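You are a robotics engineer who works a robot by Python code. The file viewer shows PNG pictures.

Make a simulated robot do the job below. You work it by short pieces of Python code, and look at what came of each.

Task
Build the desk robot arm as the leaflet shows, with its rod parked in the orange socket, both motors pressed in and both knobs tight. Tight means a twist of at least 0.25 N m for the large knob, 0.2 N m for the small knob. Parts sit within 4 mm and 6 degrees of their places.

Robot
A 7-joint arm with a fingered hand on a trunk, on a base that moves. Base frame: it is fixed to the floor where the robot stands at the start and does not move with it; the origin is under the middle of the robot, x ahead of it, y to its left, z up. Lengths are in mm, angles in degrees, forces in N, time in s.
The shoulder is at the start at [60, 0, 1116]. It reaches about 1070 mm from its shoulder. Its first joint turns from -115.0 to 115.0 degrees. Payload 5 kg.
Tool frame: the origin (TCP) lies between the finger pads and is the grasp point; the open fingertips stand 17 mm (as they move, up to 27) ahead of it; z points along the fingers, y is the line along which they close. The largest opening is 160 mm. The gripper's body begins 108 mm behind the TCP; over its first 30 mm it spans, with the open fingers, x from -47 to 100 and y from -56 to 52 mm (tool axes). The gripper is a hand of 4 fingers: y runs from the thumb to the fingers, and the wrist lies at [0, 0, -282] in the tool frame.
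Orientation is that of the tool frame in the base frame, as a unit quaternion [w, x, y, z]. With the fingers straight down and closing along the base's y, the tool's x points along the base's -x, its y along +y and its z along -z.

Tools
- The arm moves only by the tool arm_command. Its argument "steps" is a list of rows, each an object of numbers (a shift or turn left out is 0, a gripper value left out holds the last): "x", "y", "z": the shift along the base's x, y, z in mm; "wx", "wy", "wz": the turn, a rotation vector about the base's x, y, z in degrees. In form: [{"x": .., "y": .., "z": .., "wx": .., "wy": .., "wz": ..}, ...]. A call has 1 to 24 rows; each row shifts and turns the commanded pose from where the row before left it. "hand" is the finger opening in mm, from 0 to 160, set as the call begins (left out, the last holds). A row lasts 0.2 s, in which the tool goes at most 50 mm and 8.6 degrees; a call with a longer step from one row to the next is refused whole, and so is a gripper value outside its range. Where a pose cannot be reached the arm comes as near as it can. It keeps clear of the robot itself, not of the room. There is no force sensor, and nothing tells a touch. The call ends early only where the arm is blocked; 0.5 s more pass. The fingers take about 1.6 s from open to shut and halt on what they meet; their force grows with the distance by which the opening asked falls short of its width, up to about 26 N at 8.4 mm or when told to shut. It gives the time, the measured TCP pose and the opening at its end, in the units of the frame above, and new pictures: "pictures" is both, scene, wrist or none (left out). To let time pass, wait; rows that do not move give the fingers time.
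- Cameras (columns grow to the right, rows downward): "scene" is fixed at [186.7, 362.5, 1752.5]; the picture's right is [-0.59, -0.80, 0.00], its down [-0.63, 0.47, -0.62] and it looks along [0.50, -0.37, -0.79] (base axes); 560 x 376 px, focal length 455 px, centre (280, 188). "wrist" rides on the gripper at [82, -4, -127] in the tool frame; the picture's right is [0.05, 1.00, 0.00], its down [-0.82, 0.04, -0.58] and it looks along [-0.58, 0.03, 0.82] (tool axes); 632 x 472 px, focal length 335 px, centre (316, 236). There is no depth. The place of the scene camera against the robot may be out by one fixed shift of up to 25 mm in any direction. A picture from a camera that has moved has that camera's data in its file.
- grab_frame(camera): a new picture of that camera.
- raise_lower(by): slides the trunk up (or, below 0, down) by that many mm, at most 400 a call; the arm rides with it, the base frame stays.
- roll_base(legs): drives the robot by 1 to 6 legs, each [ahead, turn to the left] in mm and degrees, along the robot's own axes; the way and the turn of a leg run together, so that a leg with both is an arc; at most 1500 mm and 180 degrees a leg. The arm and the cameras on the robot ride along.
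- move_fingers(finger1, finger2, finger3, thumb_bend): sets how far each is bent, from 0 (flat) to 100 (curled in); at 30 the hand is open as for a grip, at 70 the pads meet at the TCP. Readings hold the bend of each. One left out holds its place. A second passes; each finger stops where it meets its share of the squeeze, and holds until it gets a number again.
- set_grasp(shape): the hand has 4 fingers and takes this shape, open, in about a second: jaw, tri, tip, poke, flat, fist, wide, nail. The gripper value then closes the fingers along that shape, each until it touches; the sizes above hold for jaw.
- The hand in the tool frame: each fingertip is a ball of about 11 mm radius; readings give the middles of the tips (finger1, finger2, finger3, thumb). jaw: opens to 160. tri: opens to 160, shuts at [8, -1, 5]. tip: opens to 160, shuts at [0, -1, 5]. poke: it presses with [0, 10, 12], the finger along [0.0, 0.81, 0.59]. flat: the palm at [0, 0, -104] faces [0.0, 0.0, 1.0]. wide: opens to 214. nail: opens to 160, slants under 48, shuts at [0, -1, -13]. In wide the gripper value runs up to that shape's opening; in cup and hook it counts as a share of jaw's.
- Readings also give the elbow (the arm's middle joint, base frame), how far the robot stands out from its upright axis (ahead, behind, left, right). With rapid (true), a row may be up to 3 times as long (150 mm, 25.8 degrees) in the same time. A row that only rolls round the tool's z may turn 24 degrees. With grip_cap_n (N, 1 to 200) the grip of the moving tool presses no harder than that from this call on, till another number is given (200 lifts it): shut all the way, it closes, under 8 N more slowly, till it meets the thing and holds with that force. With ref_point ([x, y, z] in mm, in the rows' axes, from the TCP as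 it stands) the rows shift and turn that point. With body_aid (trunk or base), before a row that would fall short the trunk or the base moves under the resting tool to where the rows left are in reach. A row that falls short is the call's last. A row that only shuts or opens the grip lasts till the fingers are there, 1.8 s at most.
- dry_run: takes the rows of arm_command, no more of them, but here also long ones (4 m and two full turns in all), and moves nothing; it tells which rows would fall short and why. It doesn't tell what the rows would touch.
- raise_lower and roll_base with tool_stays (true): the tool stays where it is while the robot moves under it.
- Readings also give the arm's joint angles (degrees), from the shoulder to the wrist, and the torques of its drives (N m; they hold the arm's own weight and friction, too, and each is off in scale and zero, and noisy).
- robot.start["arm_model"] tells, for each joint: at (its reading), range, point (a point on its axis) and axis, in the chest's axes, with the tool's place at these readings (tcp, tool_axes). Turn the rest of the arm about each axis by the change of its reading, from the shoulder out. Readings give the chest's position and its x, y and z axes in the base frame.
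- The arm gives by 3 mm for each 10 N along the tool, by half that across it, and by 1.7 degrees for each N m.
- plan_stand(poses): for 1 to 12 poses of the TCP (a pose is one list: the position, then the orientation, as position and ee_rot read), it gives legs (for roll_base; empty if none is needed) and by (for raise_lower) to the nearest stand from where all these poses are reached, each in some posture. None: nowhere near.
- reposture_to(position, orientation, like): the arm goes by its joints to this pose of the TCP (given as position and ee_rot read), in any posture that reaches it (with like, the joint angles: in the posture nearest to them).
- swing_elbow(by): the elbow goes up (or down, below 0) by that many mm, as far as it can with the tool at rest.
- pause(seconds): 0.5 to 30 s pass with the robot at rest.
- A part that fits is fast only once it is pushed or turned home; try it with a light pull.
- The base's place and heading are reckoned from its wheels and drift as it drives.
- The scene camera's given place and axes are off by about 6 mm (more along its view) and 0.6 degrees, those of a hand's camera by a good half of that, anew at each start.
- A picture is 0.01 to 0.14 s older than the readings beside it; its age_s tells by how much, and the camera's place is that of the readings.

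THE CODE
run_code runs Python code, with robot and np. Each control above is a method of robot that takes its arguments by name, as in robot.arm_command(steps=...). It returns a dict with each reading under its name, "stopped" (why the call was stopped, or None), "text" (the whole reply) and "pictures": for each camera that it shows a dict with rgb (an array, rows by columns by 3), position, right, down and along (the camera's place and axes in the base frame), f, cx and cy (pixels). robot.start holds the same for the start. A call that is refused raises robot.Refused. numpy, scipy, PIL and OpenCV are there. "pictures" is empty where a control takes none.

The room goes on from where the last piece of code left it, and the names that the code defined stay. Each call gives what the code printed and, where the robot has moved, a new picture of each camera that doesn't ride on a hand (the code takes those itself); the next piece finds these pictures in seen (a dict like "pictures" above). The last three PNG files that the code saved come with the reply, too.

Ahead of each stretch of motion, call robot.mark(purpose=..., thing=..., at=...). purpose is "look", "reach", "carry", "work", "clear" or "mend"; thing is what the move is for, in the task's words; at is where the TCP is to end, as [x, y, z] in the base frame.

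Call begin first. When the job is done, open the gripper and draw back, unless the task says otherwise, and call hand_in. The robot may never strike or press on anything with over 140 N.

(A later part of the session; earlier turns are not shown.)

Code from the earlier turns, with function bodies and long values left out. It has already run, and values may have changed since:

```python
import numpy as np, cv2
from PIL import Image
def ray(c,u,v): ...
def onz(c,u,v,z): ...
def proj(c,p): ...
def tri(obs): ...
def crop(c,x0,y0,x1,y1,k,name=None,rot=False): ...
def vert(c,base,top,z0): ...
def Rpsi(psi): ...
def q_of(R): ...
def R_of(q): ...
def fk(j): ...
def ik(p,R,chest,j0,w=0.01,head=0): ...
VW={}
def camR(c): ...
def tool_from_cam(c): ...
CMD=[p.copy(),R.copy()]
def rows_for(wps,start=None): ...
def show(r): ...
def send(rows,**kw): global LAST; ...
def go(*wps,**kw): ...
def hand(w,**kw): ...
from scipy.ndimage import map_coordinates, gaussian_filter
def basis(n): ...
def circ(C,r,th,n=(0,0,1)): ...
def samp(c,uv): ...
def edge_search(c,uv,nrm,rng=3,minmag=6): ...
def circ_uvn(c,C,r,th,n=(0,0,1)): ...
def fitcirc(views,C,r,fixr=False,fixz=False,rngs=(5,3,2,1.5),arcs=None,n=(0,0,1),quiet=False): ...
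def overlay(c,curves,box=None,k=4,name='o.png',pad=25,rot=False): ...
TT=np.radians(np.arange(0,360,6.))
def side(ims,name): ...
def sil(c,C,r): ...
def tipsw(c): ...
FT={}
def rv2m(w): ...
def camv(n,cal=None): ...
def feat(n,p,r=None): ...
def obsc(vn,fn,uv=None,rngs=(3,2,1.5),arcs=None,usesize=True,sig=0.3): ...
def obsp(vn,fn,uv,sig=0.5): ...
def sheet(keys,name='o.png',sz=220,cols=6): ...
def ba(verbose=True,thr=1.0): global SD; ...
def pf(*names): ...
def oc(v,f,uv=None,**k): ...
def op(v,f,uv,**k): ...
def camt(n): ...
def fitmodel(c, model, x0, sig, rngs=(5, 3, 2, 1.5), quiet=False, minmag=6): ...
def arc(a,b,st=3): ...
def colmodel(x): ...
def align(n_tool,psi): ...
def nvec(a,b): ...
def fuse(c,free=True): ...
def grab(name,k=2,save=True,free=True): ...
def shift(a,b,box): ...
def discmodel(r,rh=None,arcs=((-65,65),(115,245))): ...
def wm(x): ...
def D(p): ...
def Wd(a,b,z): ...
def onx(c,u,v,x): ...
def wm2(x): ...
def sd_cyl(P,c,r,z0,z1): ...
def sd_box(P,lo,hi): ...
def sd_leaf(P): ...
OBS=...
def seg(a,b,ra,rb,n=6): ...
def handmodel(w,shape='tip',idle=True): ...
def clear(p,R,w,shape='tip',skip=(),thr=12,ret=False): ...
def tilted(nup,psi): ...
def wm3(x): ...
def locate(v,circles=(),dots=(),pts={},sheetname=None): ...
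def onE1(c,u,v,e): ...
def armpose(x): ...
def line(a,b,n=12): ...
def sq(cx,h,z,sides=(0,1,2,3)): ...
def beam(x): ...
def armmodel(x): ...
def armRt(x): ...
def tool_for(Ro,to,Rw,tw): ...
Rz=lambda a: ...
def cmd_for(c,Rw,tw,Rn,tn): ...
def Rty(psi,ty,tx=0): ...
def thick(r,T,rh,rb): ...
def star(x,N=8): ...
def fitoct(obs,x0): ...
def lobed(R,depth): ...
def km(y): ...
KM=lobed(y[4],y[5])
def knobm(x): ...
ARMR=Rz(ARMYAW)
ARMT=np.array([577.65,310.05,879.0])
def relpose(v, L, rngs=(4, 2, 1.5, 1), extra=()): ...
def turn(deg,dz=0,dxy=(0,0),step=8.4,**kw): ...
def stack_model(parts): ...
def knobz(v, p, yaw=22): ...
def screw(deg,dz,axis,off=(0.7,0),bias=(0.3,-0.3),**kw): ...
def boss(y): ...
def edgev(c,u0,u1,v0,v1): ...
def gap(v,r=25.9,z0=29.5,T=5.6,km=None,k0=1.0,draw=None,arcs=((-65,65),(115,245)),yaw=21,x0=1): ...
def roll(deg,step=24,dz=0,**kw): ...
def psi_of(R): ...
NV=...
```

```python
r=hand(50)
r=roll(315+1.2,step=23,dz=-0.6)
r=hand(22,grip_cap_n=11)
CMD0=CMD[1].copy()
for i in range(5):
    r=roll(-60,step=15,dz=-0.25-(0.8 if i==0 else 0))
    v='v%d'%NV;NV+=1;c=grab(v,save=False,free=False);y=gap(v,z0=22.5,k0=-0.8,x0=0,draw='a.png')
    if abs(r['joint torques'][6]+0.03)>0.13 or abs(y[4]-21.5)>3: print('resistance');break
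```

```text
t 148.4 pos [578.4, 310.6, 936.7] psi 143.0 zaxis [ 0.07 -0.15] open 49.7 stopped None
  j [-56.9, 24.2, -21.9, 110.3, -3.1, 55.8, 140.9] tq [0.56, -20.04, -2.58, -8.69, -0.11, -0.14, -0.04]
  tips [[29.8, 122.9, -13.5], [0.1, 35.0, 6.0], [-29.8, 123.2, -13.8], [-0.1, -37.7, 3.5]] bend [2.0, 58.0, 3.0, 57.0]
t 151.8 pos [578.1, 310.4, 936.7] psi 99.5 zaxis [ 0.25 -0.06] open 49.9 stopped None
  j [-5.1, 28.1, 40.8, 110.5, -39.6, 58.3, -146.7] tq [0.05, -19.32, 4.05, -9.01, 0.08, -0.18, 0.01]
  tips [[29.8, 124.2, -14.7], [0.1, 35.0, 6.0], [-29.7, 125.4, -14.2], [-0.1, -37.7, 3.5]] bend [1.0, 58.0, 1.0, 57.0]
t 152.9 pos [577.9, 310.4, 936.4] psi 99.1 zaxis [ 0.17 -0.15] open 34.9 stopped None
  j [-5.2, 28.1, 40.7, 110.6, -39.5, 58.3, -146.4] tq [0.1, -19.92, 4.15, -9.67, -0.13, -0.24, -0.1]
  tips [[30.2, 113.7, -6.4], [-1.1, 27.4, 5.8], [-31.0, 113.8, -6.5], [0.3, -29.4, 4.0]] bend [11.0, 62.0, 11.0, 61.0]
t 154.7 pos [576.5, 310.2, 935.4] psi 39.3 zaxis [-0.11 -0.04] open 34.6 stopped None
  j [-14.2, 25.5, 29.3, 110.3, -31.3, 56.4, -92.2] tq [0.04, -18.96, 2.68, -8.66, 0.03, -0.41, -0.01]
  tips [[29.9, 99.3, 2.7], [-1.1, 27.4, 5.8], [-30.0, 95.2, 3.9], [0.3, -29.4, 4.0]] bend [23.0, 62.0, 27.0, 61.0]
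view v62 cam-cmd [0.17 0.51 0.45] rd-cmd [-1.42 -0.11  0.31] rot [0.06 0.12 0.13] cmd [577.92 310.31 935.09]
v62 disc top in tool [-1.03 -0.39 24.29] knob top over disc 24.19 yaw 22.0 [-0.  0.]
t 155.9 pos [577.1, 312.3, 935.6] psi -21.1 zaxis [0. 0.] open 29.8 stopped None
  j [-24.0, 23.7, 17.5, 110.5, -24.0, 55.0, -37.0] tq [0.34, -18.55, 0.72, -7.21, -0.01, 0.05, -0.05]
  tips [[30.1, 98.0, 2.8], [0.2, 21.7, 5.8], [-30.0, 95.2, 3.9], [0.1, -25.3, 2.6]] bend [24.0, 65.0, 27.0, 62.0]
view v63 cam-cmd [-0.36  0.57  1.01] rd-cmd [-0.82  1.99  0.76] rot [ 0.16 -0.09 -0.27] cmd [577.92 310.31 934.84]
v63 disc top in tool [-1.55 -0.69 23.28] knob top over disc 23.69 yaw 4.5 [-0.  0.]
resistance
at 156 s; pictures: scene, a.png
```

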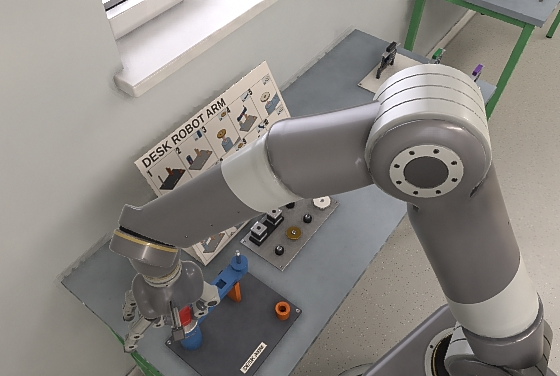

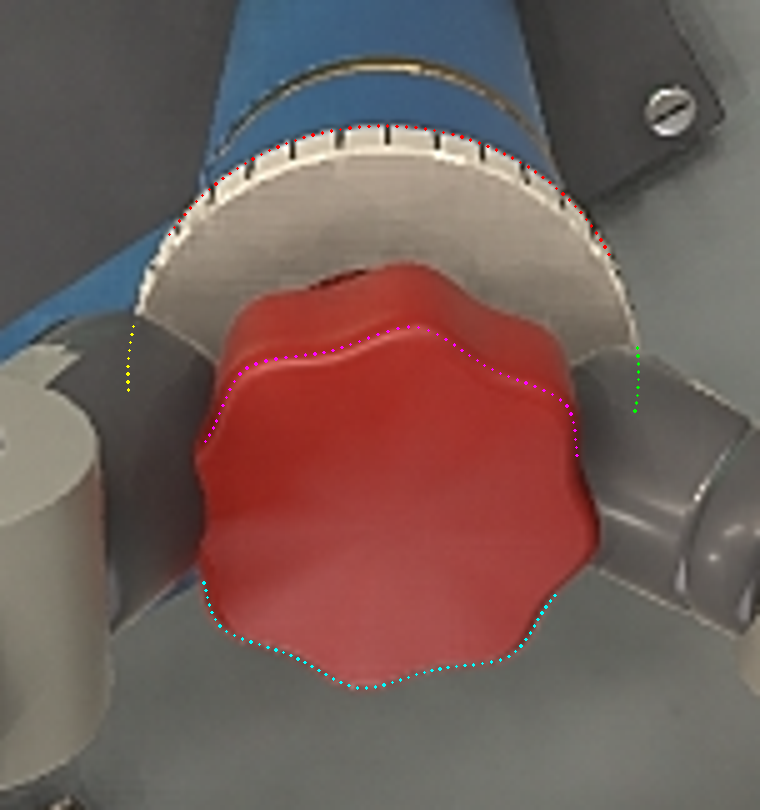

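```python
def knobyaw(v,km=None,k0=-0.4,yaw=4.5,x0=-1,arcs=((-60,60),(120,240)),draw=None):
    km=km or KM;ct=camt(v);best=None
    for y0 in (yaw,yaw-8,yaw+8):
        m=lambda y:km(np.r_[y[:3],0,0,y[3]],arcs=arcs)
        y=fitmodel(ct,m,[x0,-0.3,k0,y0],np.array([2,2,.3,20]),rngs=(3,2,1.5,1),quiet=True)
        uv=np.vstack([proj(ct,P) for P in m(y)]);g=cv2.GaussianBlur(ct['rgb'].astype(np.float32),(0,0),.7)
        gm=np.sqrt((cv2.Sobel(g,cv2.CV_32F,1,0)**2+cv2.Sobel(g,cv2.CV_32F,0,1)**2).sum(2));sc=map_coordinates(gm,[uv[:,1]-.5,uv[:,0]-.5],order=1).mean()
        if best is None or sc>best[0]: best=(sc,y)
    y=best[1];print(v,'knob in hand',y)
    if draw: overlay(ct,m(y),k=4,name=draw)
    return y
yaw=knobyaw('v63')[3]
for i in range(4):
    r=roll(-15,step=7.5,dz=(1.2 if i==0 else -0.05))
    v='v%d'%NV;NV+=1;c=grab(v,save=False,free=False);y=knobyaw(v,yaw=yaw,draw='a.png')
    if abs(r['joint torques'][6]+0.03)>0.13 or abs(y[3]-yaw)>4: print('resistance');break
    yaw=y[3]
```

```text
v63 knob in hand [-1.62 -0.62 -0.32  4.45]
t 156.8 pos [578.4, 310.7, 934.6] psi -36.1 zaxis [-0.25 -0.04] open 27.9 stopped None
  j [-26.3, 23.5, 14.5, 110.2, -22.4, 55.4, -23.9] tq [0.84, -20.9, 0.98, -8.1, -0.2, 0.23, -0.01]
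  tips [[30.1, 95.6, 4.6], [0.1, 21.3, 5.7], [-30.0, 95.2, 3.9], [0.1, -25.3, 2.6]] bend [27.0, 64.0, 27.0, 63.0]
view v64 cam-cmd [ 0.01 -1.41 -0.85] rd-cmd [ 0.48  0.39 -1.44] rot [-0.08  0.23 -0.09] cmd [577.92 310.31 936.04]
v64 knob in hand [-0.86 -0.39  0.31 -4.43]
resistance
at 157 s; pictures: scene, a.png
```

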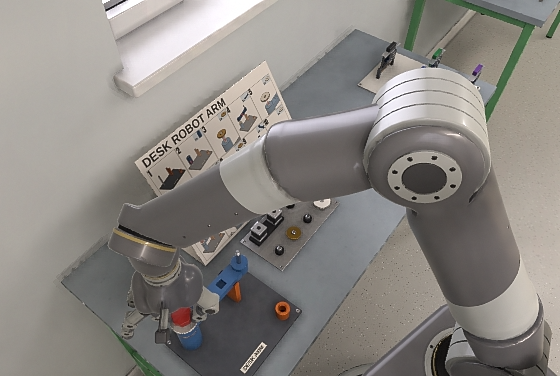

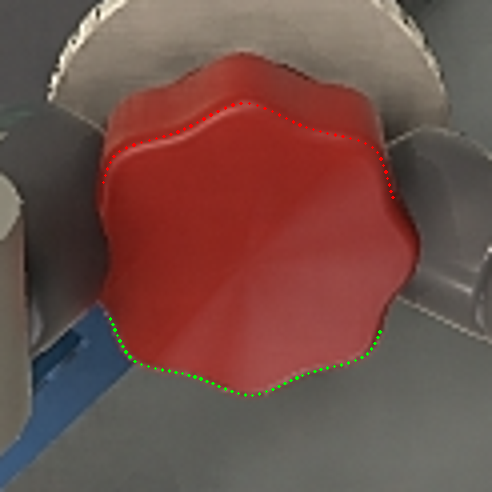

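```python
ims=[]
for v in ('v62','v63','v64'):
    ct=camt(v);ims.append(overlay(ct,[sil(ct,t+[0,0,3.3],11) for t in VW[v]['tips'][[1,3]]],box=[215,160,425,265],k=5,name=None))
o=Image.new('RGB',(1050,525*3))
for i,im in enumerate(ims): o.paste(im,(0,525*i))
o.save('a.png')
s=robot.grab_frame(camera='scene')['pictures']['scene'];crop(s,130,280,230,360,10,'b.png')
```

```text
at 157 s; pictures: a.png, b.png
```

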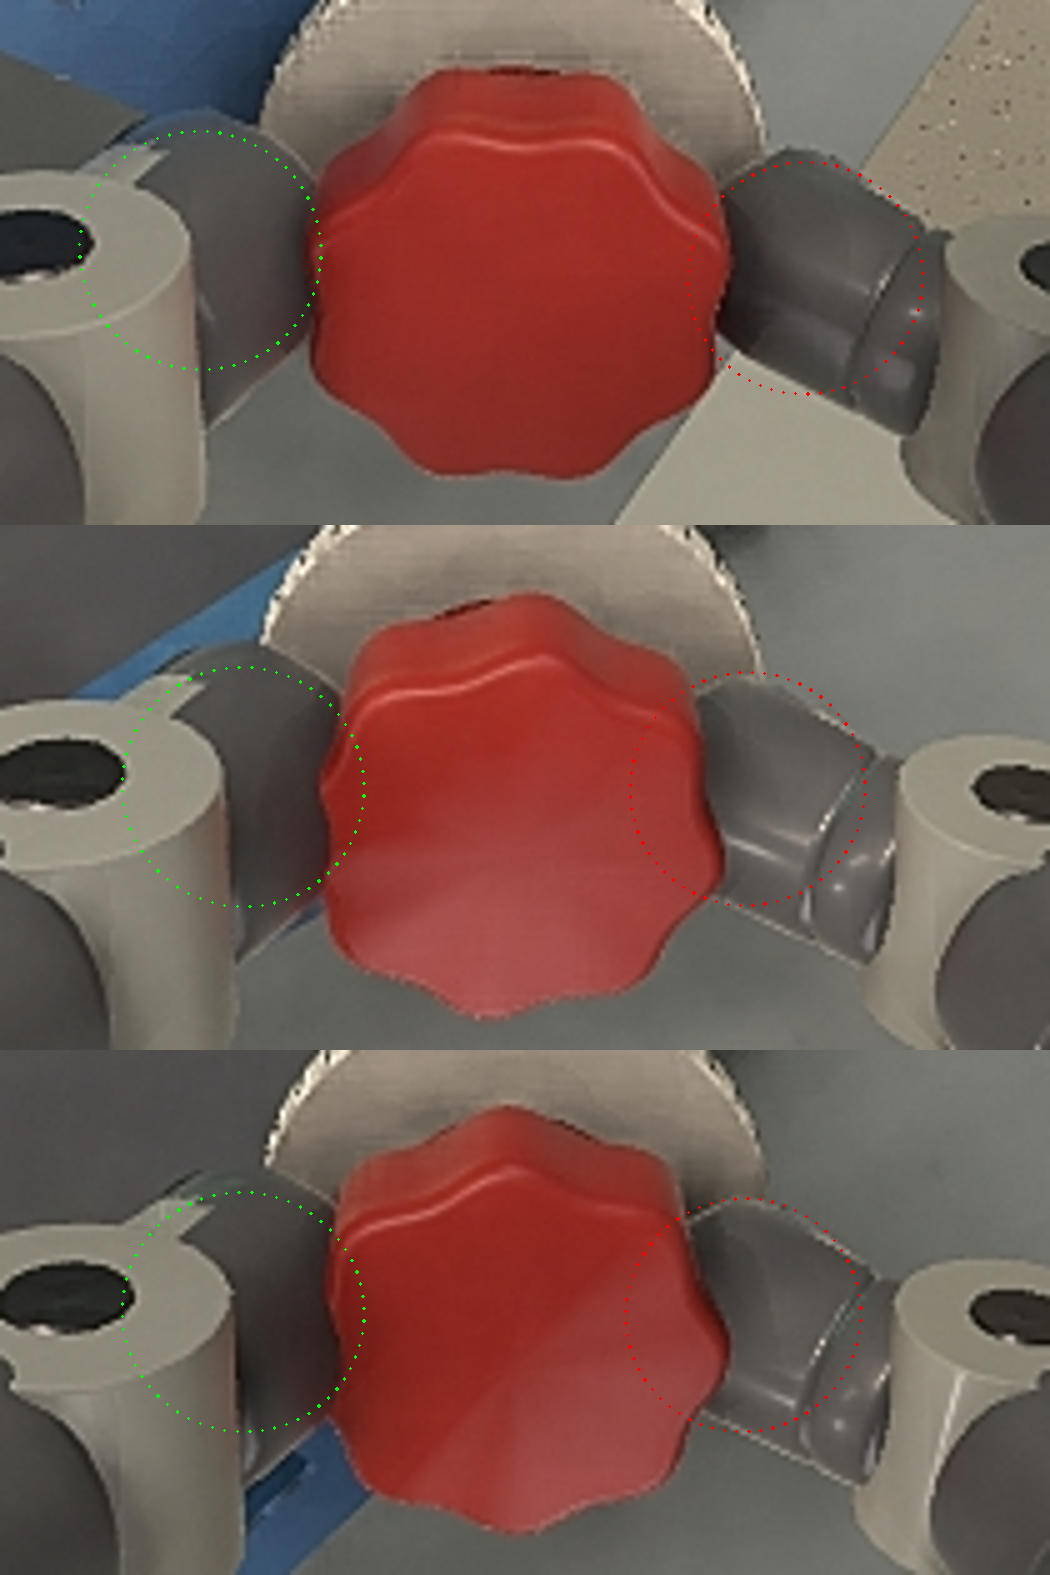

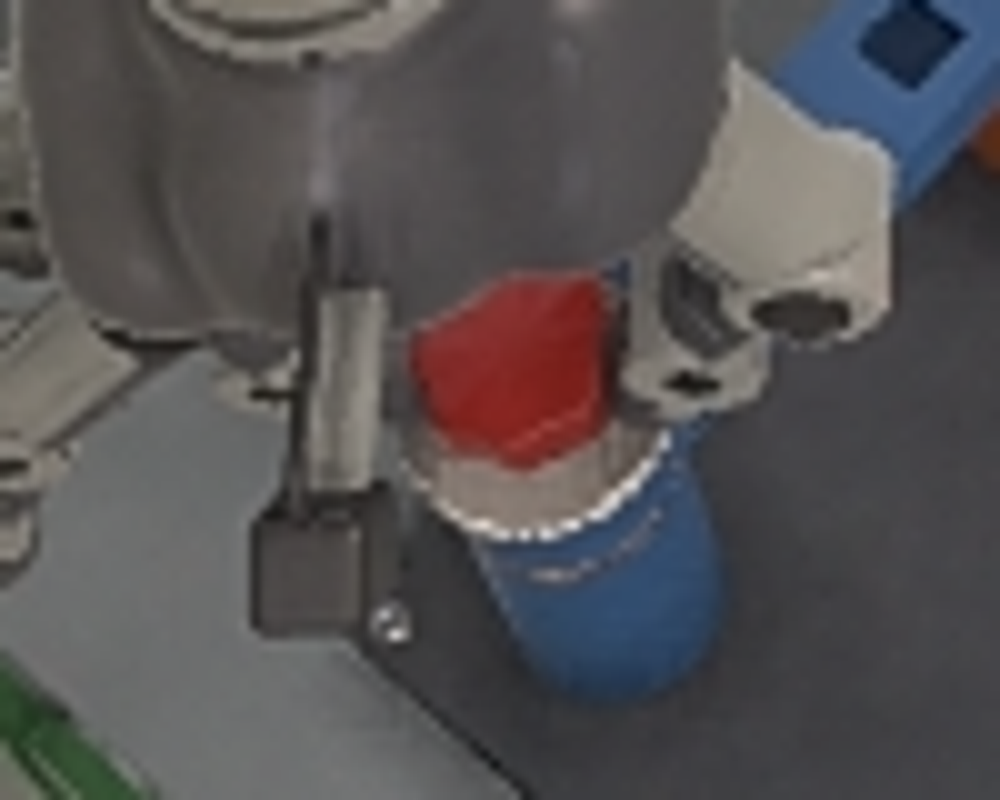

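```python
robot.mark(purpose='mend',thing='red knob',at=[577.9,310.3,938.3])
r=hand(50)
c=grab('v65',save=False);y=knobyaw('v65',yaw=-4.4,k0=-1,x0=0,arcs=((-80,80),(100,260)))
d=(y[3]-22.5+22.5)%45-22.5;print('turn',-d)
r=roll(-d,step=12,dz=2.4)
c=grab('v66',save=False);y=gap('v66',z0=25,k0=1.5,x0=0,arcs=((-80,80),(100,260)),draw='a.png')
```

```text
t 158.3 pos [578.4, 311.4, 935.0] psi -35.7 zaxis [-0.29 -0.15] open 49.6 stopped None
  j [-26.4, 23.6, 14.5, 110.2, -22.5, 55.3, -23.8] tq [0.24, -21.08, 1.04, -9.33, -0.1, -0.27, -0.08]
  tips [[29.0, 125.5, -14.6], [-0.1, 35.7, 6.6], [-30.4, 122.9, -12.8], [-0.6, -38.0, 3.9]] bend [1.0, 57.0, 2.0, 57.0]
view v65 cam-cmd [ 0.84 -0.95 -0.01] rd-cmd [ 0.48  1.09 -1.04] rot [-0.12  0.22  0.05] cmd [577.92 310.31 936.04]
v65 knob in hand [-0.88 -0.3  -0.87 -1.38]
turn -21.11925695397533
t 159.2 pos [577.9, 310.3, 937.3] psi -57.0 zaxis [-0.37 -0.19] open 49.1 stopped None
  j [-29.7, 23.1, 10.5, 110.1, -20.2, 55.5, -4.8] tq [0.08, -20.53, 0.56, -9.29, -0.14, -0.3, -0.07]
  tips [[30.3, 124.1, -13.4], [-0.1, 35.7, 6.6], [-30.4, 122.9, -12.8], [0.5, -38.0, 3.8]] bend [1.0, 57.0, 2.0, 58.0]
view v66 cam-cmd [ 1.29  0.34 -1.49] rd-cmd [-0.02 -0.01 -1.14] rot [-0.18  0.18  0.  ] cmd [577.92 310.31 938.44]
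v66 disc top in tool [-0.81  0.24 25.51] knob top over disc 23.89 yaw 22.6 [-0.   -0.51]
at 159 s; pictures: scene, a.png
```

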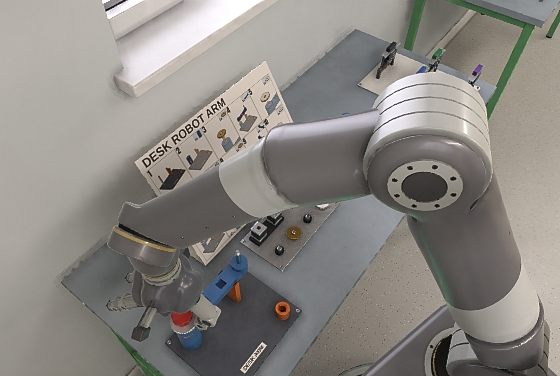

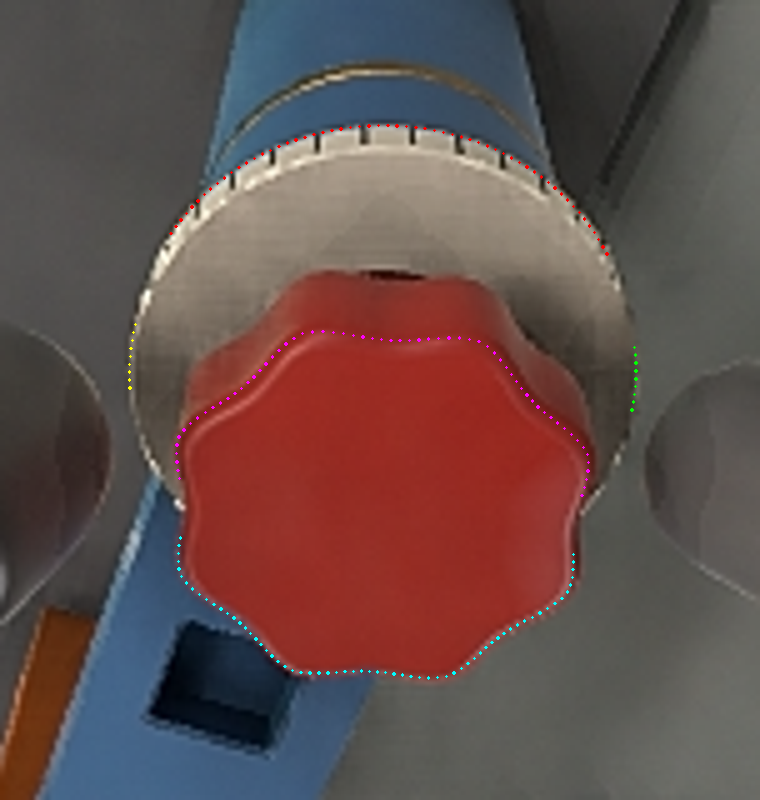

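```python
robot.mark(purpose='work',thing='red knob',at=[577.9,310.3,938])
r=hand(20,grip_cap_n=15)
c=grab('v67',save=False,free=False);yaw=knobyaw('v67',yaw=22.5,k0=1.2)[3];NV=68
for i in range(6):
    r=roll(-20,step=10,dz=-0.1)
    v='v%d'%NV;NV+=1;c=grab(v,save=False,free=False);y=knobyaw(v,yaw=yaw,k0=1.2,draw='a.png')
    if abs(r['joint torques'][6]+0.03)>0.12 or abs(y[3]-yaw)>2.5 or r['opening']<33: print('resistance');break
    yaw=y[3]
```

```text
t 161.0 pos [578.5, 310.6, 936.2] psi -56.7 zaxis [-0.21 -0.15] open 34.3 stopped None
  j [-29.7, 23.0, 10.5, 110.2, -20.1, 55.3, -4.9] tq [0.39, -22.57, 0.44, -9.78, -0.09, 0.17, 0.01]
  tips [[30.0, 95.6, 3.9], [0.5, 26.8, 5.9], [-29.8, 102.9, 2.0], [-0.2, -29.1, 3.9]] bend [26.0, 62.0, 18.0, 61.0]
view v67 cam-cmd [ 0.15  1.04 -0.99] rd-cmd [ 0.58  0.29 -2.24] rot [-0.16  0.16  0.2 ] cmd [577.92 310.31 938.44]
v67 knob in hand [-0.71 -0.2   1.4  23.72]
t 162.2 pos [578.7, 310.6, 936.3] psi -76.9 zaxis [-0.32 -0.04] open 34.0 stopped None
  j [-32.8, 22.9, 6.6, 110.1, -17.9, 55.3, 13.3] tq [0.47, -23.92, 0.42, -11.56, 0.03, -0.47, 0.04]
  tips [[30.1, 95.6, 3.6], [0.5, 26.8, 5.9], [-30.2, 105.2, 0.6], [0.6, -29.9, 3.7]] bend [27.0, 62.0, 17.0, 61.0]
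view v68 cam-cmd [ 1.43 -0.4  -1.15] rd-cmd [ 0.78  0.29 -2.04] rot [-0.05  0.21  0.14] cmd [577.92 310.31 938.34]
v68 knob in hand [-2.13 -0.44  3.16 20.83]
resistance
at 162 s; pictures: scene, a.png
```

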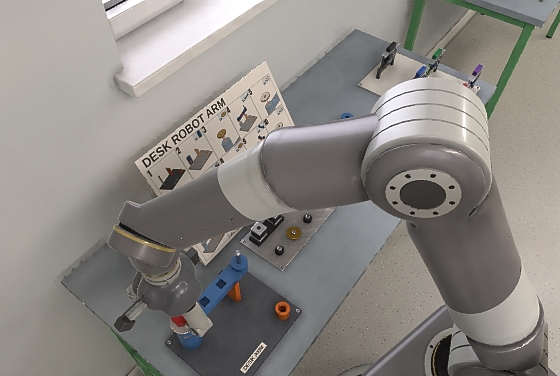

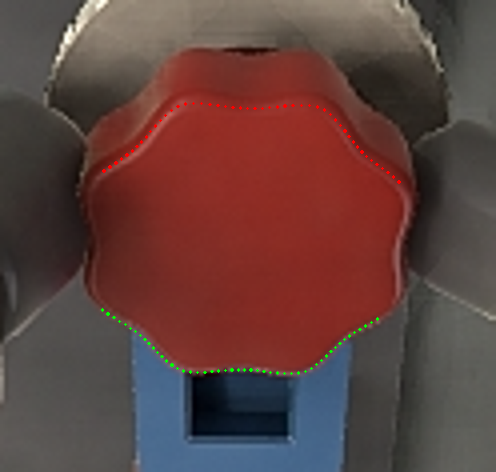

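```python
def tstep(deg,k0=1.5,km=None,dz=-0.05,arcs=((-60,60),(120,240))):
    global NV,yaw
    r=roll(deg,step=max(abs(deg)/2,1),dz=dz)
    v='v%d'%NV;NV+=1;c=grab(v,save=False,free=False);y=knobyaw(v,km=km,yaw=yaw,k0=k0,draw='a.png',arcs=arcs)
    d=y[3]-yaw;yaw=y[3];print('>>> tq7',r['joint torques'][6],'slip %.1f'%d,'open',r['opening'],'knob angle %.1f'%((psi_of(c['R'])+180-yaw)%45))
    return r['joint torques'][6],d,r['opening']
yaw=20.8
for i in range(5):
    t,d,o=tstep(-10)
    if abs(t+0.03)>0.13 or abs(d)>2.5 or o<33: break
```

```text
t 162.9 pos [578.8, 310.6, 936.4] psi -86.6 zaxis [-0.25  0.24] open 33.8 stopped None
  j [-34.3, 22.7, 4.8, 110.4, -16.6, 54.9, 22.1] tq [-0.26, -23.96, 0.09, -12.08, 0.07, -0.67, 0.13]
  tips [[30.1, 95.6, 3.6], [0.5, 26.8, 5.9], [-30.2, 105.2, 0.6], [0.6, -29.9, 3.7]] bend [27.0, 62.0, 17.0, 61.0]
view v69 cam-cmd [ 1.2  -0.83 -0.98] rd-cmd [ 0.88  0.29 -1.89] rot [0.18 0.18 0.4 ] cmd [577.92 310.31 938.29]
v69 knob in hand [-1.02 -0.52  2.04 21.23]
>>> tq7 0.13 slip 0.4 open 33.8 knob angle 27.2
at 163 s; pictures: scene, a.png
```

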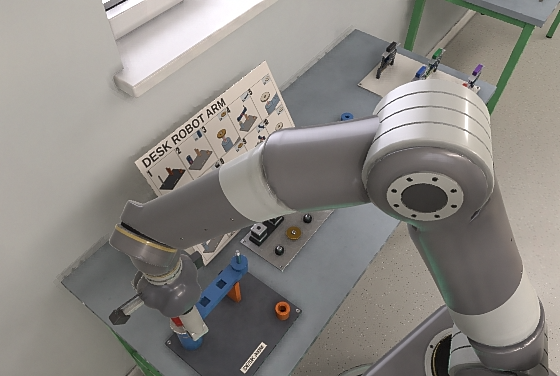

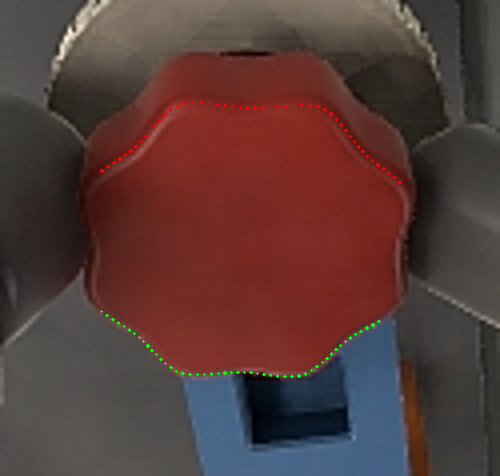

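```python
for i in range(6):
    t,d,o=tstep(-8,dz=(-0.8 if i==0 else -0.03))
    if t+0.04>0.40 or abs(d)>4 or o<31.5: break
```

```text
t 163.7 pos [578.7, 310.6, 936.4] psi -94.8 zaxis [-0.32  0.18] open 33.8 stopped None
  j [-35.7, 22.7, 3.2, 110.3, -15.8, 55.0, 29.7] tq [-0.2, -24.53, -0.28, -11.82, 0.24, -0.52, 0.18]
  tips [[30.1, 95.6, 3.6], [0.5, 26.8, 5.9], [-30.2, 105.2, 0.6], [0.6, -29.9, 3.7]] bend [27.0, 62.0, 17.0, 61.0]
view v70 cam-cmd [0.11 0.72 0.29] rd-cmd [ 0.78  0.29 -1.09] rot [0.16 0.22 0.15] cmd [577.92 310.31 937.49]
v70 knob in hand [-0.74 -0.68  1.5  19.64]
>>> tq7 0.18 slip -1.6 open 33.8 knob angle 20.5
t 164.9 pos [577.9, 310.4, 936.8] psi -102.8 zaxis [-0.3  0.2] open 32.7 stopped None
  j [-37.0, 22.6, 1.7, 110.3, -14.9, 54.9, 36.9] tq [0.88, -22.24, -0.55, -8.76, -0.02, 0.14, 0.11]
  tips [[30.1, 95.6, 3.6], [0.0, 26.0, 6.3], [-30.2, 105.2, 0.6], [0.1, -28.7, 3.5]] bend [27.0, 62.0, 17.0, 62.0]
view v71 cam-cmd [-0.08  0.38 -0.92] rd-cmd [-0.02  0.09 -0.66] rot [0.29 0.17 0.28] cmd [577.92 310.31 937.46]
v71 knob in hand [-2.56 -0.07  2.72 11.16]
>>> tq7 0.11 slip -8.5 open 32.7 knob angle 21.1
at 165 s; pictures: scene, a.png
```

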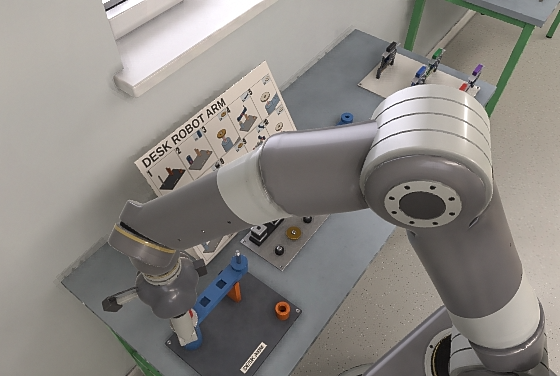

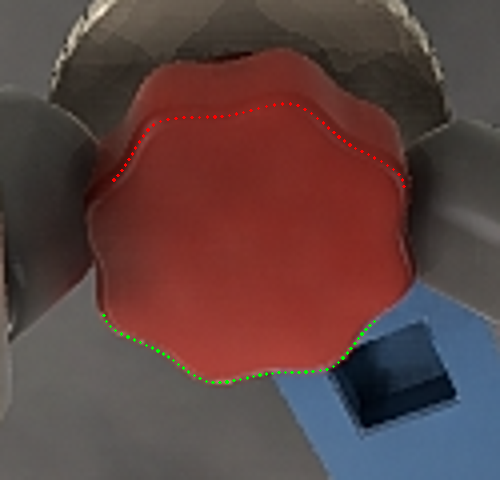

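```python
r=hand(0,grip_cap_n=200)
v='v%d'%NV;NV+=1;c=grab(v,save=False,free=False);yaw=knobyaw(v,yaw=yaw,k0=1.5,draw='b.png')[3]
```

```text
t 165.6 pos [577.6, 310.5, 936.3] psi -102.8 zaxis [-0.21  0.27] open 31.9 stopped None
  j [-37.1, 22.6, 1.6, 110.5, -14.9, 54.7, 37.2] tq [0.34, -21.69, -0.96, -8.09, -0.35, 0.19, 0.05]
  tips [[30.1, 95.6, 3.6], [0.0, 26.0, 6.3], [-30.8, 106.2, -0.6], [0.5, -27.0, 3.5]] bend [27.0, 62.0, 17.0, 62.0]
view v72 cam-cmd [-0.46  0.37 -1.32] rd-cmd [-0.32  0.19 -1.16] rot [0.27 0.05 0.18] cmd [577.92 310.31 937.46]
v72 knob in hand [-2.5   0.33  2.43 11.17]
at 166 s; pictures: scene, b.png
```

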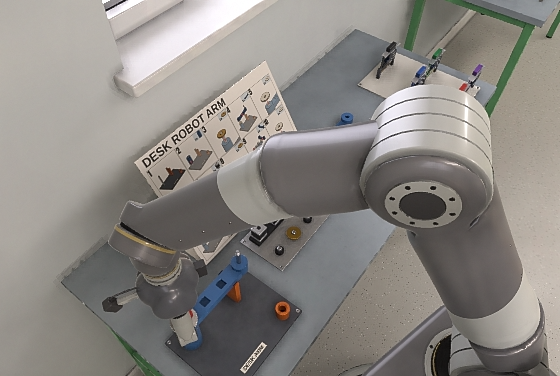

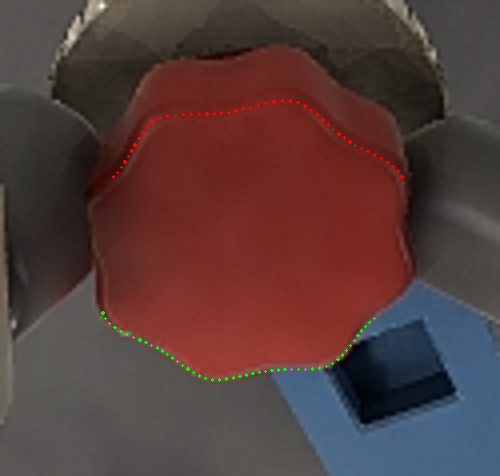

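```python
t,d,o=tstep(-7,dz=-0.3)
```

```text
t 166.4 pos [577.5, 310.4, 936.3] psi -109.4 zaxis [0.37 0.26] open 31.9 stopped None
  j [-38.5, 22.4, 0.2, 110.8, -14.5, 54.2, 43.8] tq [0.86, -21.67, -1.61, -8.01, -0.16, 0.46, 0.2]
  tips [[30.1, 95.6, 3.6], [0.0, 26.0, 6.3], [-29.2, 101.4, 3.2], [0.5, -27.0, 3.5]] bend [27.0, 62.0, 20.0, 62.0]
view v73 cam-cmd [ 0.76  1.29 -0.06] rd-cmd [-0.42  0.09 -0.86] rot [ 0.18 -0.4   0.52] cmd [577.92 310.31 937.16]
v73 knob in hand [-1.66  0.25  1.47  9.85]
>>> tq7 0.2 slip -1.3 open 31.9 knob angle 15.7
at 166 s; pictures: scene, a.png
```

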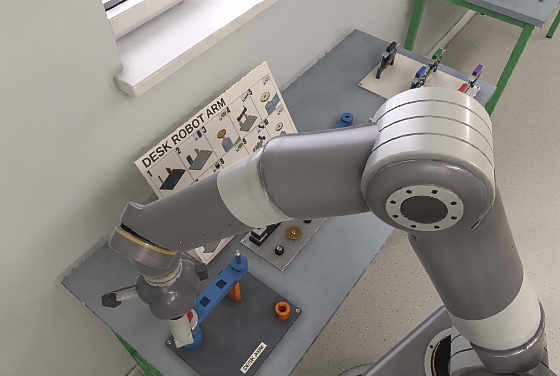

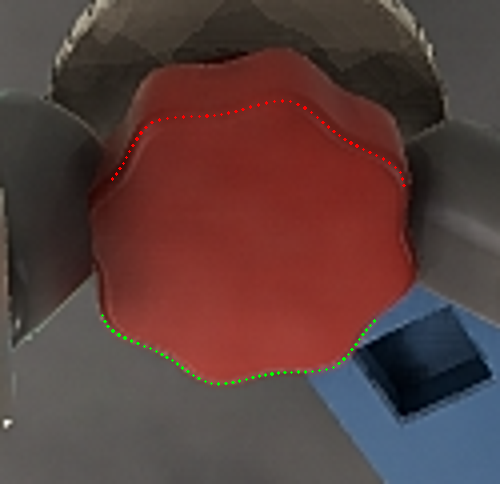

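```python
for i in range(4):
    t,d,o=tstep(-7,dz=-0.03)
    if t+0.04>0.38 or abs(d)>4 or o<29: break
```

```text
t 167.1 pos [578.1, 311.5, 936.9] psi -116.2 zaxis [0.29 0.18] open 32.2 stopped None
  j [-39.6, 22.5, -1.2, 110.6, -13.8, 54.3, 50.0] tq [1.28, -20.64, -1.78, -7.32, -0.17, 0.6, 0.23]
  tips [[30.1, 95.6, 3.6], [0.0, 26.0, 6.3], [-29.2, 101.4, 3.2], [0.5, -27.0, 3.5]] bend [27.0, 63.0, 20.0, 62.0]
view v74 cam-cmd [-0.15  0.96  0.04] rd-cmd [ 0.18  1.19 -0.23] rot [-0.05 -0.32  0.71] cmd [577.92 310.31 937.13]
v74 knob in hand [-1.75  0.21  1.4   9.2 ]
>>> tq7 0.23 slip -0.6 open 32.2 knob angle 9.5
t 167.8 pos [578.3, 311.5, 937.0] psi -123.3 zaxis [0.25 0.26] open 32.2 stopped None
  j [-40.8, 22.4, -2.5, 110.8, -13.0, 54.1, 56.4] tq [1.07, -21.9, -1.98, -8.14, -0.23, 0.4, 0.27]
  tips [[30.1, 95.6, 3.6], [0.0, 26.0, 6.3], [-29.2, 101.4, 3.2], [0.5, -27.0, 3.5]] bend [27.0, 63.0, 20.0, 62.0]
view v75 cam-cmd [ 0.04  1.17 -0.14] rd-cmd [ 0.38  1.19 -0.1 ] rot [ 0.13 -0.38  0.78] cmd [577.92 310.31 937.1 ]
v75 knob in hand [-1.61  0.31  1.39  9.09]
>>> tq7 0.27 slip -0.1 open 32.2 knob angle 2.7
t 168.5 pos [578.2, 311.3, 937.0] psi -130.6 zaxis [0.1  0.05] open 32.2 stopped None
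  j [-42.0, 22.6, -4.0, 110.5, -12.5, 54.6, 63.0] tq [0.52, -21.6, -1.73, -8.27, -0.02, 0.59, 0.27]
  tips [[30.1, 95.6, 3.6], [0.0, 26.0, 6.3], [-29.2, 101.4, 3.2], [0.5, -27.0, 3.5]] bend [27.0, 63.0, 20.0, 62.0]
view v76 cam-cmd [-0.66  0.72  0.69] rd-cmd [ 0.28  0.99 -0.07] rot [-0.08 -0.16  0.52] cmd [577.92 310.31 937.07]
v76 knob in hand [-1.59  0.29  1.64  7.63]
>>> tq7 0.27 slip -1.5 open 32.2 knob angle 41.8
t 169.2 pos [578.1, 311.1, 936.9] psi -137.4 zaxis [0.28 0.23] open 32.2 stopped None
  j [-43.1, 22.5, -5.4, 110.7, -11.6, 54.4, 69.2] tq [1.63, -21.51, -2.01, -8.33, 0.11, 0.68, 0.36]
  tips [[30.1, 95.6, 3.6], [0.0, 26.0, 6.3], [-29.2, 101.4, 3.2], [0.5, -27.0, 3.5]] bend [27.0, 63.0, 20.0, 62.0]
view v77 cam-cmd [-0.13  0.9  -0.81] rd-cmd [ 0.18  0.79 -0.14] rot [ 0.04 -0.22  0.53] cmd [577.92 310.31 937.04]
v77 knob in hand [-1.32  0.36  1.42  6.74]
>>> tq7 0.36 slip -0.9 open 32.2 knob angle 35.8
at 169 s; pictures: scene, a.png
```

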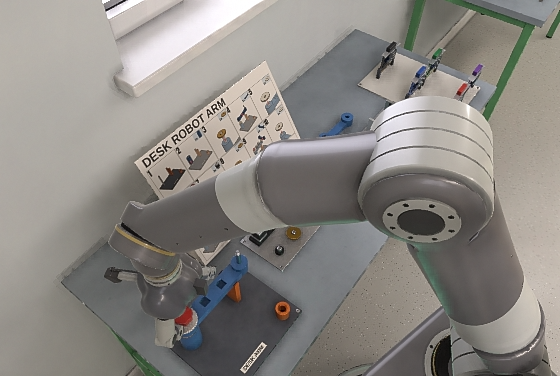

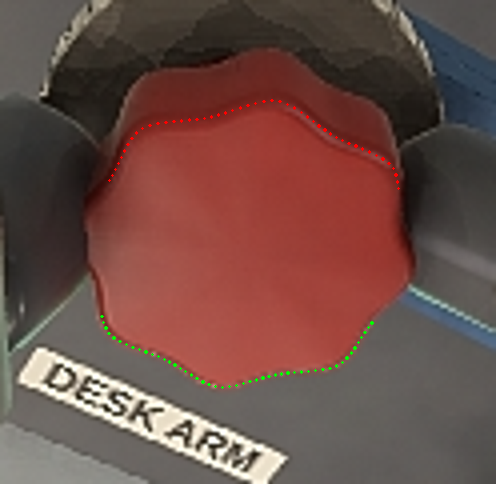

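```python
t,d,o=tstep(-7,dz=-0.03)
robot.mark(purpose='clear',thing='red knob',at=[578,305,985])
r=hand(52)
v='v%d'%NV;NV+=1;c=grab(v,k=2);y=knobyaw(v,yaw=yaw,k0=1.5,arcs=((-80,80),(100,260)));print('knob angle %.1f'%((psi_of(c['R'])+180-y[3])%45))
y=gap(v,z0=24.5,k0=1.3,x0=-0.5,yaw=y[3],arcs=((-80,80),(100,260)))
```

```text
t 169.9 pos [577.2, 310.8, 937.9] psi -144.1 zaxis [0.15 0.29] open 32.3 stopped None
  j [-44.1, 22.5, -6.7, 110.7, -10.6, 54.4, 75.0] tq [1.33, -20.83, -2.04, -8.62, -0.01, 0.61, 0.32]
  tips [[30.1, 95.6, 3.6], [1.5, 24.5, 5.3], [-29.2, 101.4, 3.2], [0.5, -27.0, 3.5]] bend [27.0, 63.0, 20.0, 62.0]
view v78 cam-cmd [ 0.38 -0.11  1.  ] rd-cmd [-0.72  0.49  0.89] rot [ 0.2  -0.1   0.93] cmd [577.92 310.31 937.01]
v78 knob in hand [-1.15  0.5   1.86  5.11]
>>> tq7 0.32 slip -1.6 open 32.3 knob angle 30.8
t 172.1 pos [577.0, 311.4, 935.0] psi -144.8 zaxis [0.04 0.25] open 52.0 stopped None
  j [-44.2, 22.8, -6.8, 110.5, -10.5, 54.5, 75.7] tq [0.39, -21.09, -0.76, -9.32, -0.12, -0.27, -0.02]
  tips [[30.0, 121.7, -13.4], [-0.4, 36.1, 5.8], [-30.5, 117.3, -7.7], [0.1, -37.9, 3.8]] bend [3.0, 57.0, 7.0, 57.0]
view v79 cam-cmd [-0.48  1.98 -2.07] rd-cmd [-0.92  1.09 -2.01] rot [0.19 0.09 0.11] cmd [577.92 310.31 937.01]
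v79 knob in hand [-2.    0.92  2.6   4.54]
knob angle 30.5
v79 disc top in tool [-1.44  0.57 26.67] knob top over disc 25.00 yaw 4.1 [0. 0.]
at 172 s; pictures: scene, a.png, w_v79.png
```

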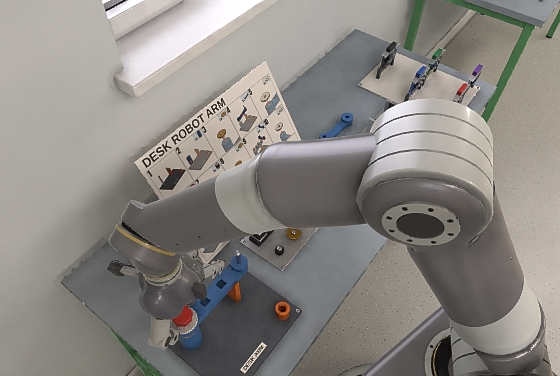

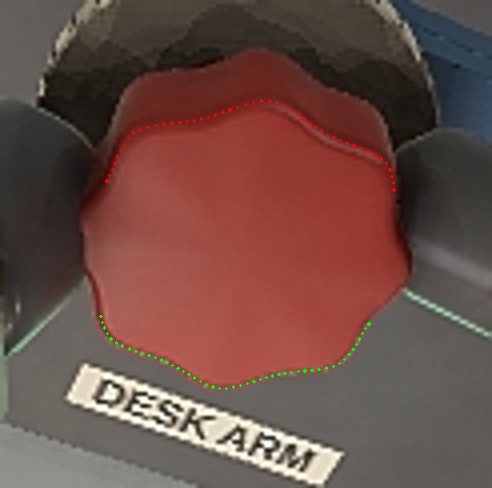

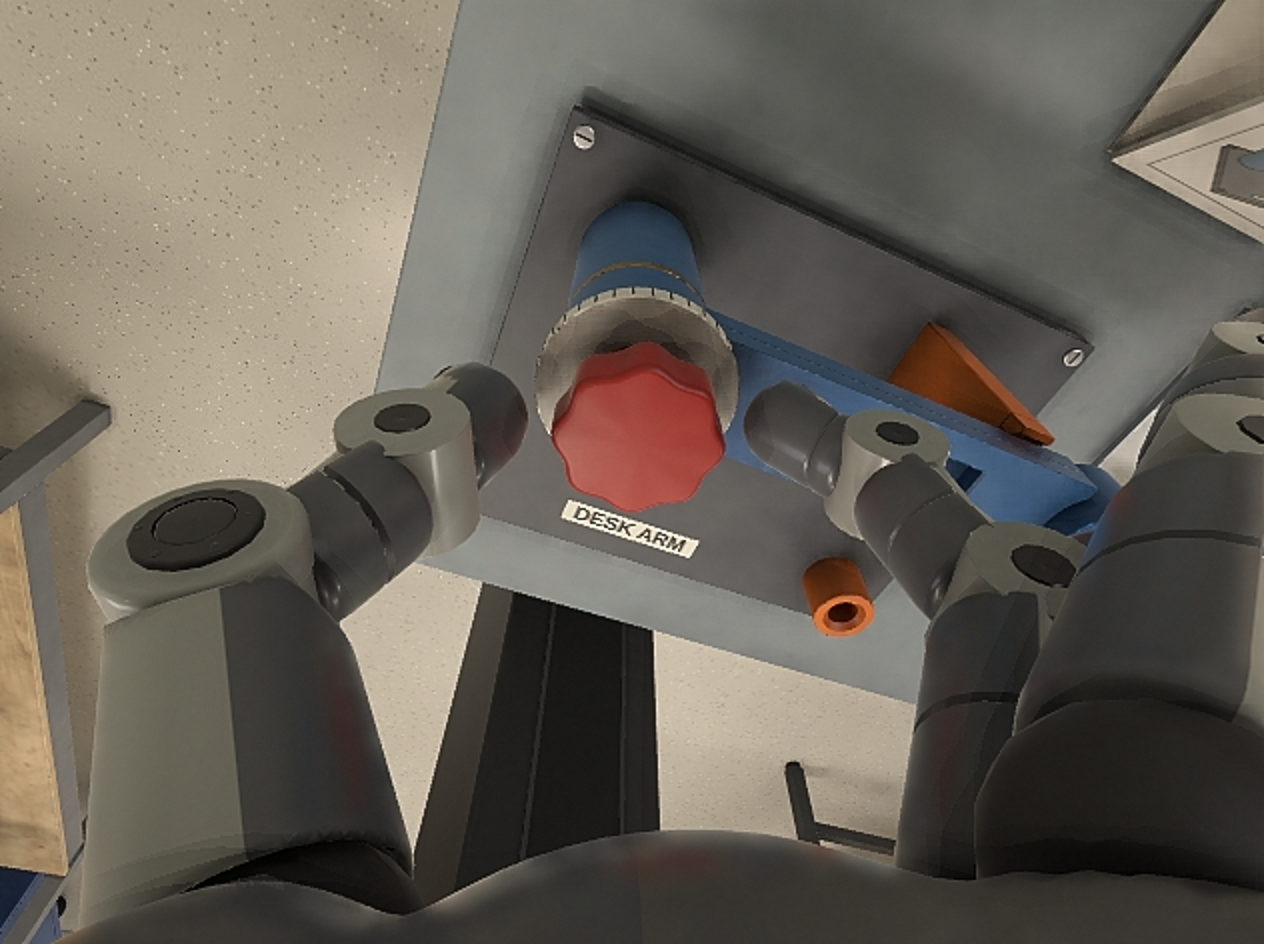

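```python
OBS['red']=lambda P:sd_cyl(P,(639.5,144.6),20,913,937)
feat('rodT',Wd(686,-260.2,946),9)
c34=camv('v34');c2=camv('v2')
def rodm(y): return [[circ([y[0],y[1],y[2]],y[3],arc(-60,130))],[circ([y[0],y[1],y[2]],y[3],arc(-90,120))]]
p=tri([(c2,650/2,747/2),(c34,976/2,398/2),(camv('S'),220+576/8,140+225/8)]);print(p,D(p[0]))
side([overlay(c,[circ(Wd(686,-260.2,z),10,TT) for z in (946,926)]+[circ(Wd(686,-260.2,843),11,TT)],k=5,name=None) for c in (c2,c34)],'a.png')
PM=-254.5
for m in ('m1','m2'):
    P=np.r_[FT[m][:2],845];print(m,P,end=' ');clear(P,Rpsi(PM),46,'tip',skip=(m,'m1'),thr=20)
for s in (55,103):
    P=ARMT+ARMR@[s,0,17.8+37.5-1.5];print(s,P,end=' ');clear(P,Rpsi(PM),46,'tip',thr=20)
    print(ik(P,Rpsi(PM),np.array([126,0,1116]),np.array([-45,23,-7,110,-10,54,160]))[0])
```

```text
(array([731.26, -69.99, 944.17]), [array([-0.6,  0.3]), array([-2.9, -0.5]), array([-0.2, -0.3])]) [ 685.96 -262.86  944.17]
m1 [697.16  53.33 845.  ] [(17.8, 'f2', 'pegs'), (19.9, 'f2', 'tray')]
m2 [713.21  -4.16 845.  ] [(10.0, 'cam', 'rod'), (11.9, 'f2', 'bS'), (13.1, 'palm', 'rod'), (18.0, 'f2', 'pegs'), (19.9, 'f2', 'tray')]
55 [592.35 257.05 932.8 ] []
[-44.26  21.32 -13.9  114.06  -6.94  52.94 176.84]
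103 [605.18 210.8  932.8 ] []
[-39.8   20.02 -15.06 116.17  -6.46  52.06 171.21]
at 172 s; pictures: a.png
```

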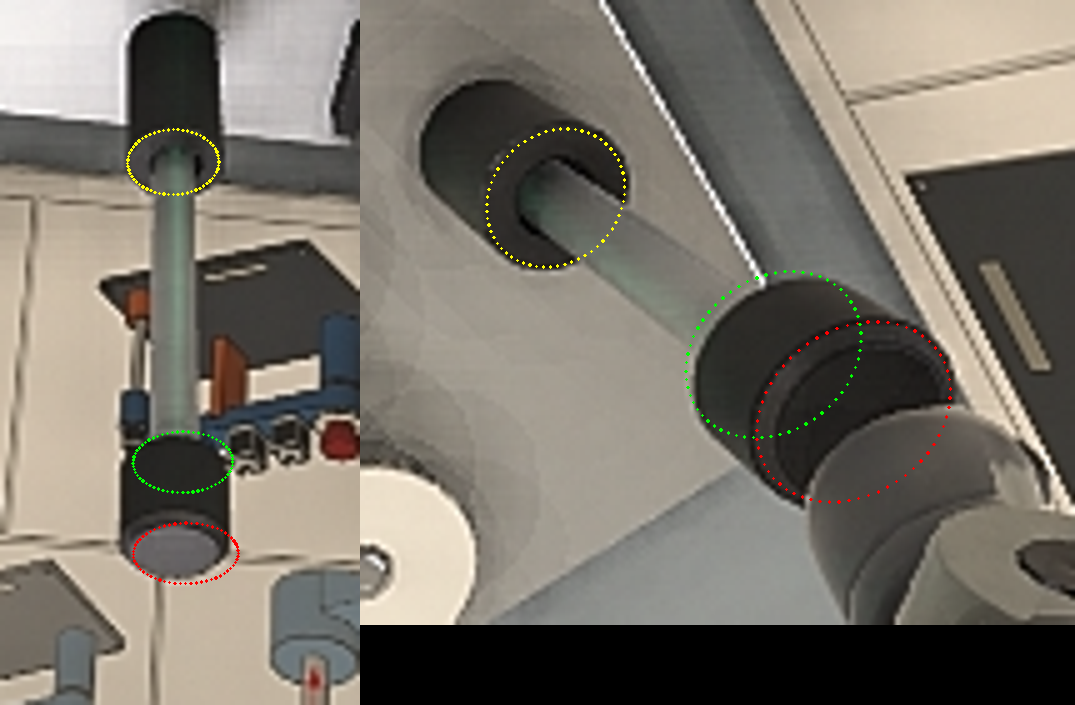

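```python
M1=FT['m1'][:3].copy()
wps=[(CMD[0]+[0,0,28],None,14),([585,285,985],-155,35)]
wps2=[([650,110,985],-225,40),([690,58,925],PM,30),([M1[0],M1[1],880],PM,18)]
rows,_,_=rows_for(wps+wps2);print(len(rows),robot.dry_run(steps=rows[:24])['text'][:200])
r=go(*wps)
robot.mark(purpose='reach',thing='first motor',at=[697.2,53.3,845])
r=go(*wps2,hand=46)
c=grab('v80')
```

```text
20 every row is in reach
fingertips at the last pose, as now bent (base frame): [[587.0, -8.0, 893.0], [662.0, 44.0, 874.0], [576.0, 52.0, 887.0], [733.0, 64.0, 876.0]]
t 173.4 pos [585.2, 284.9, 985.7] psi -155.0 zaxis [0.29 0.3 ] open 52.0 stopped None
  j [-44.1, 17.3, -9.7, 110.3, -12.6, 61.1, 81.0] tq [-0.15, -19.04, -0.86, -9.92, -0.24, -0.19, -0.07]
  tips [[30.0, 121.7, -13.4], [-0.4, 36.1, 5.8], [-30.0, 123.3, -13.4], [0.1, -37.9, 3.8]] bend [3.0, 57.0, 2.0, 57.0]
t 177.1 pos [696.3, 55.3, 880.1] psi 105.4 zaxis [0.23 0.11] open 45.5 stopped None
  j [-30.2, 32.8, -29.5, 109.8, 9.8, 50.1, 139.1] tq [-0.07, -21.79, -4.7, -7.98, -0.01, -0.24, -0.02]
  tips [[30.5, 122.0, -11.9], [0.1, 33.7, 6.5], [-30.5, 121.8, -12.0], [0.0, -36.2, 4.2]] bend [3.0, 59.0, 3.0, 59.0]
view v80 cam-cmd [0.14 0.19 0.47] rd-cmd [-0.86  1.97  0.1 ] rot [-0.1  -0.22 -0.13] cmd [697.16  53.33 880.  ]
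at 177 s; pictures: scene, w_v80.png
```

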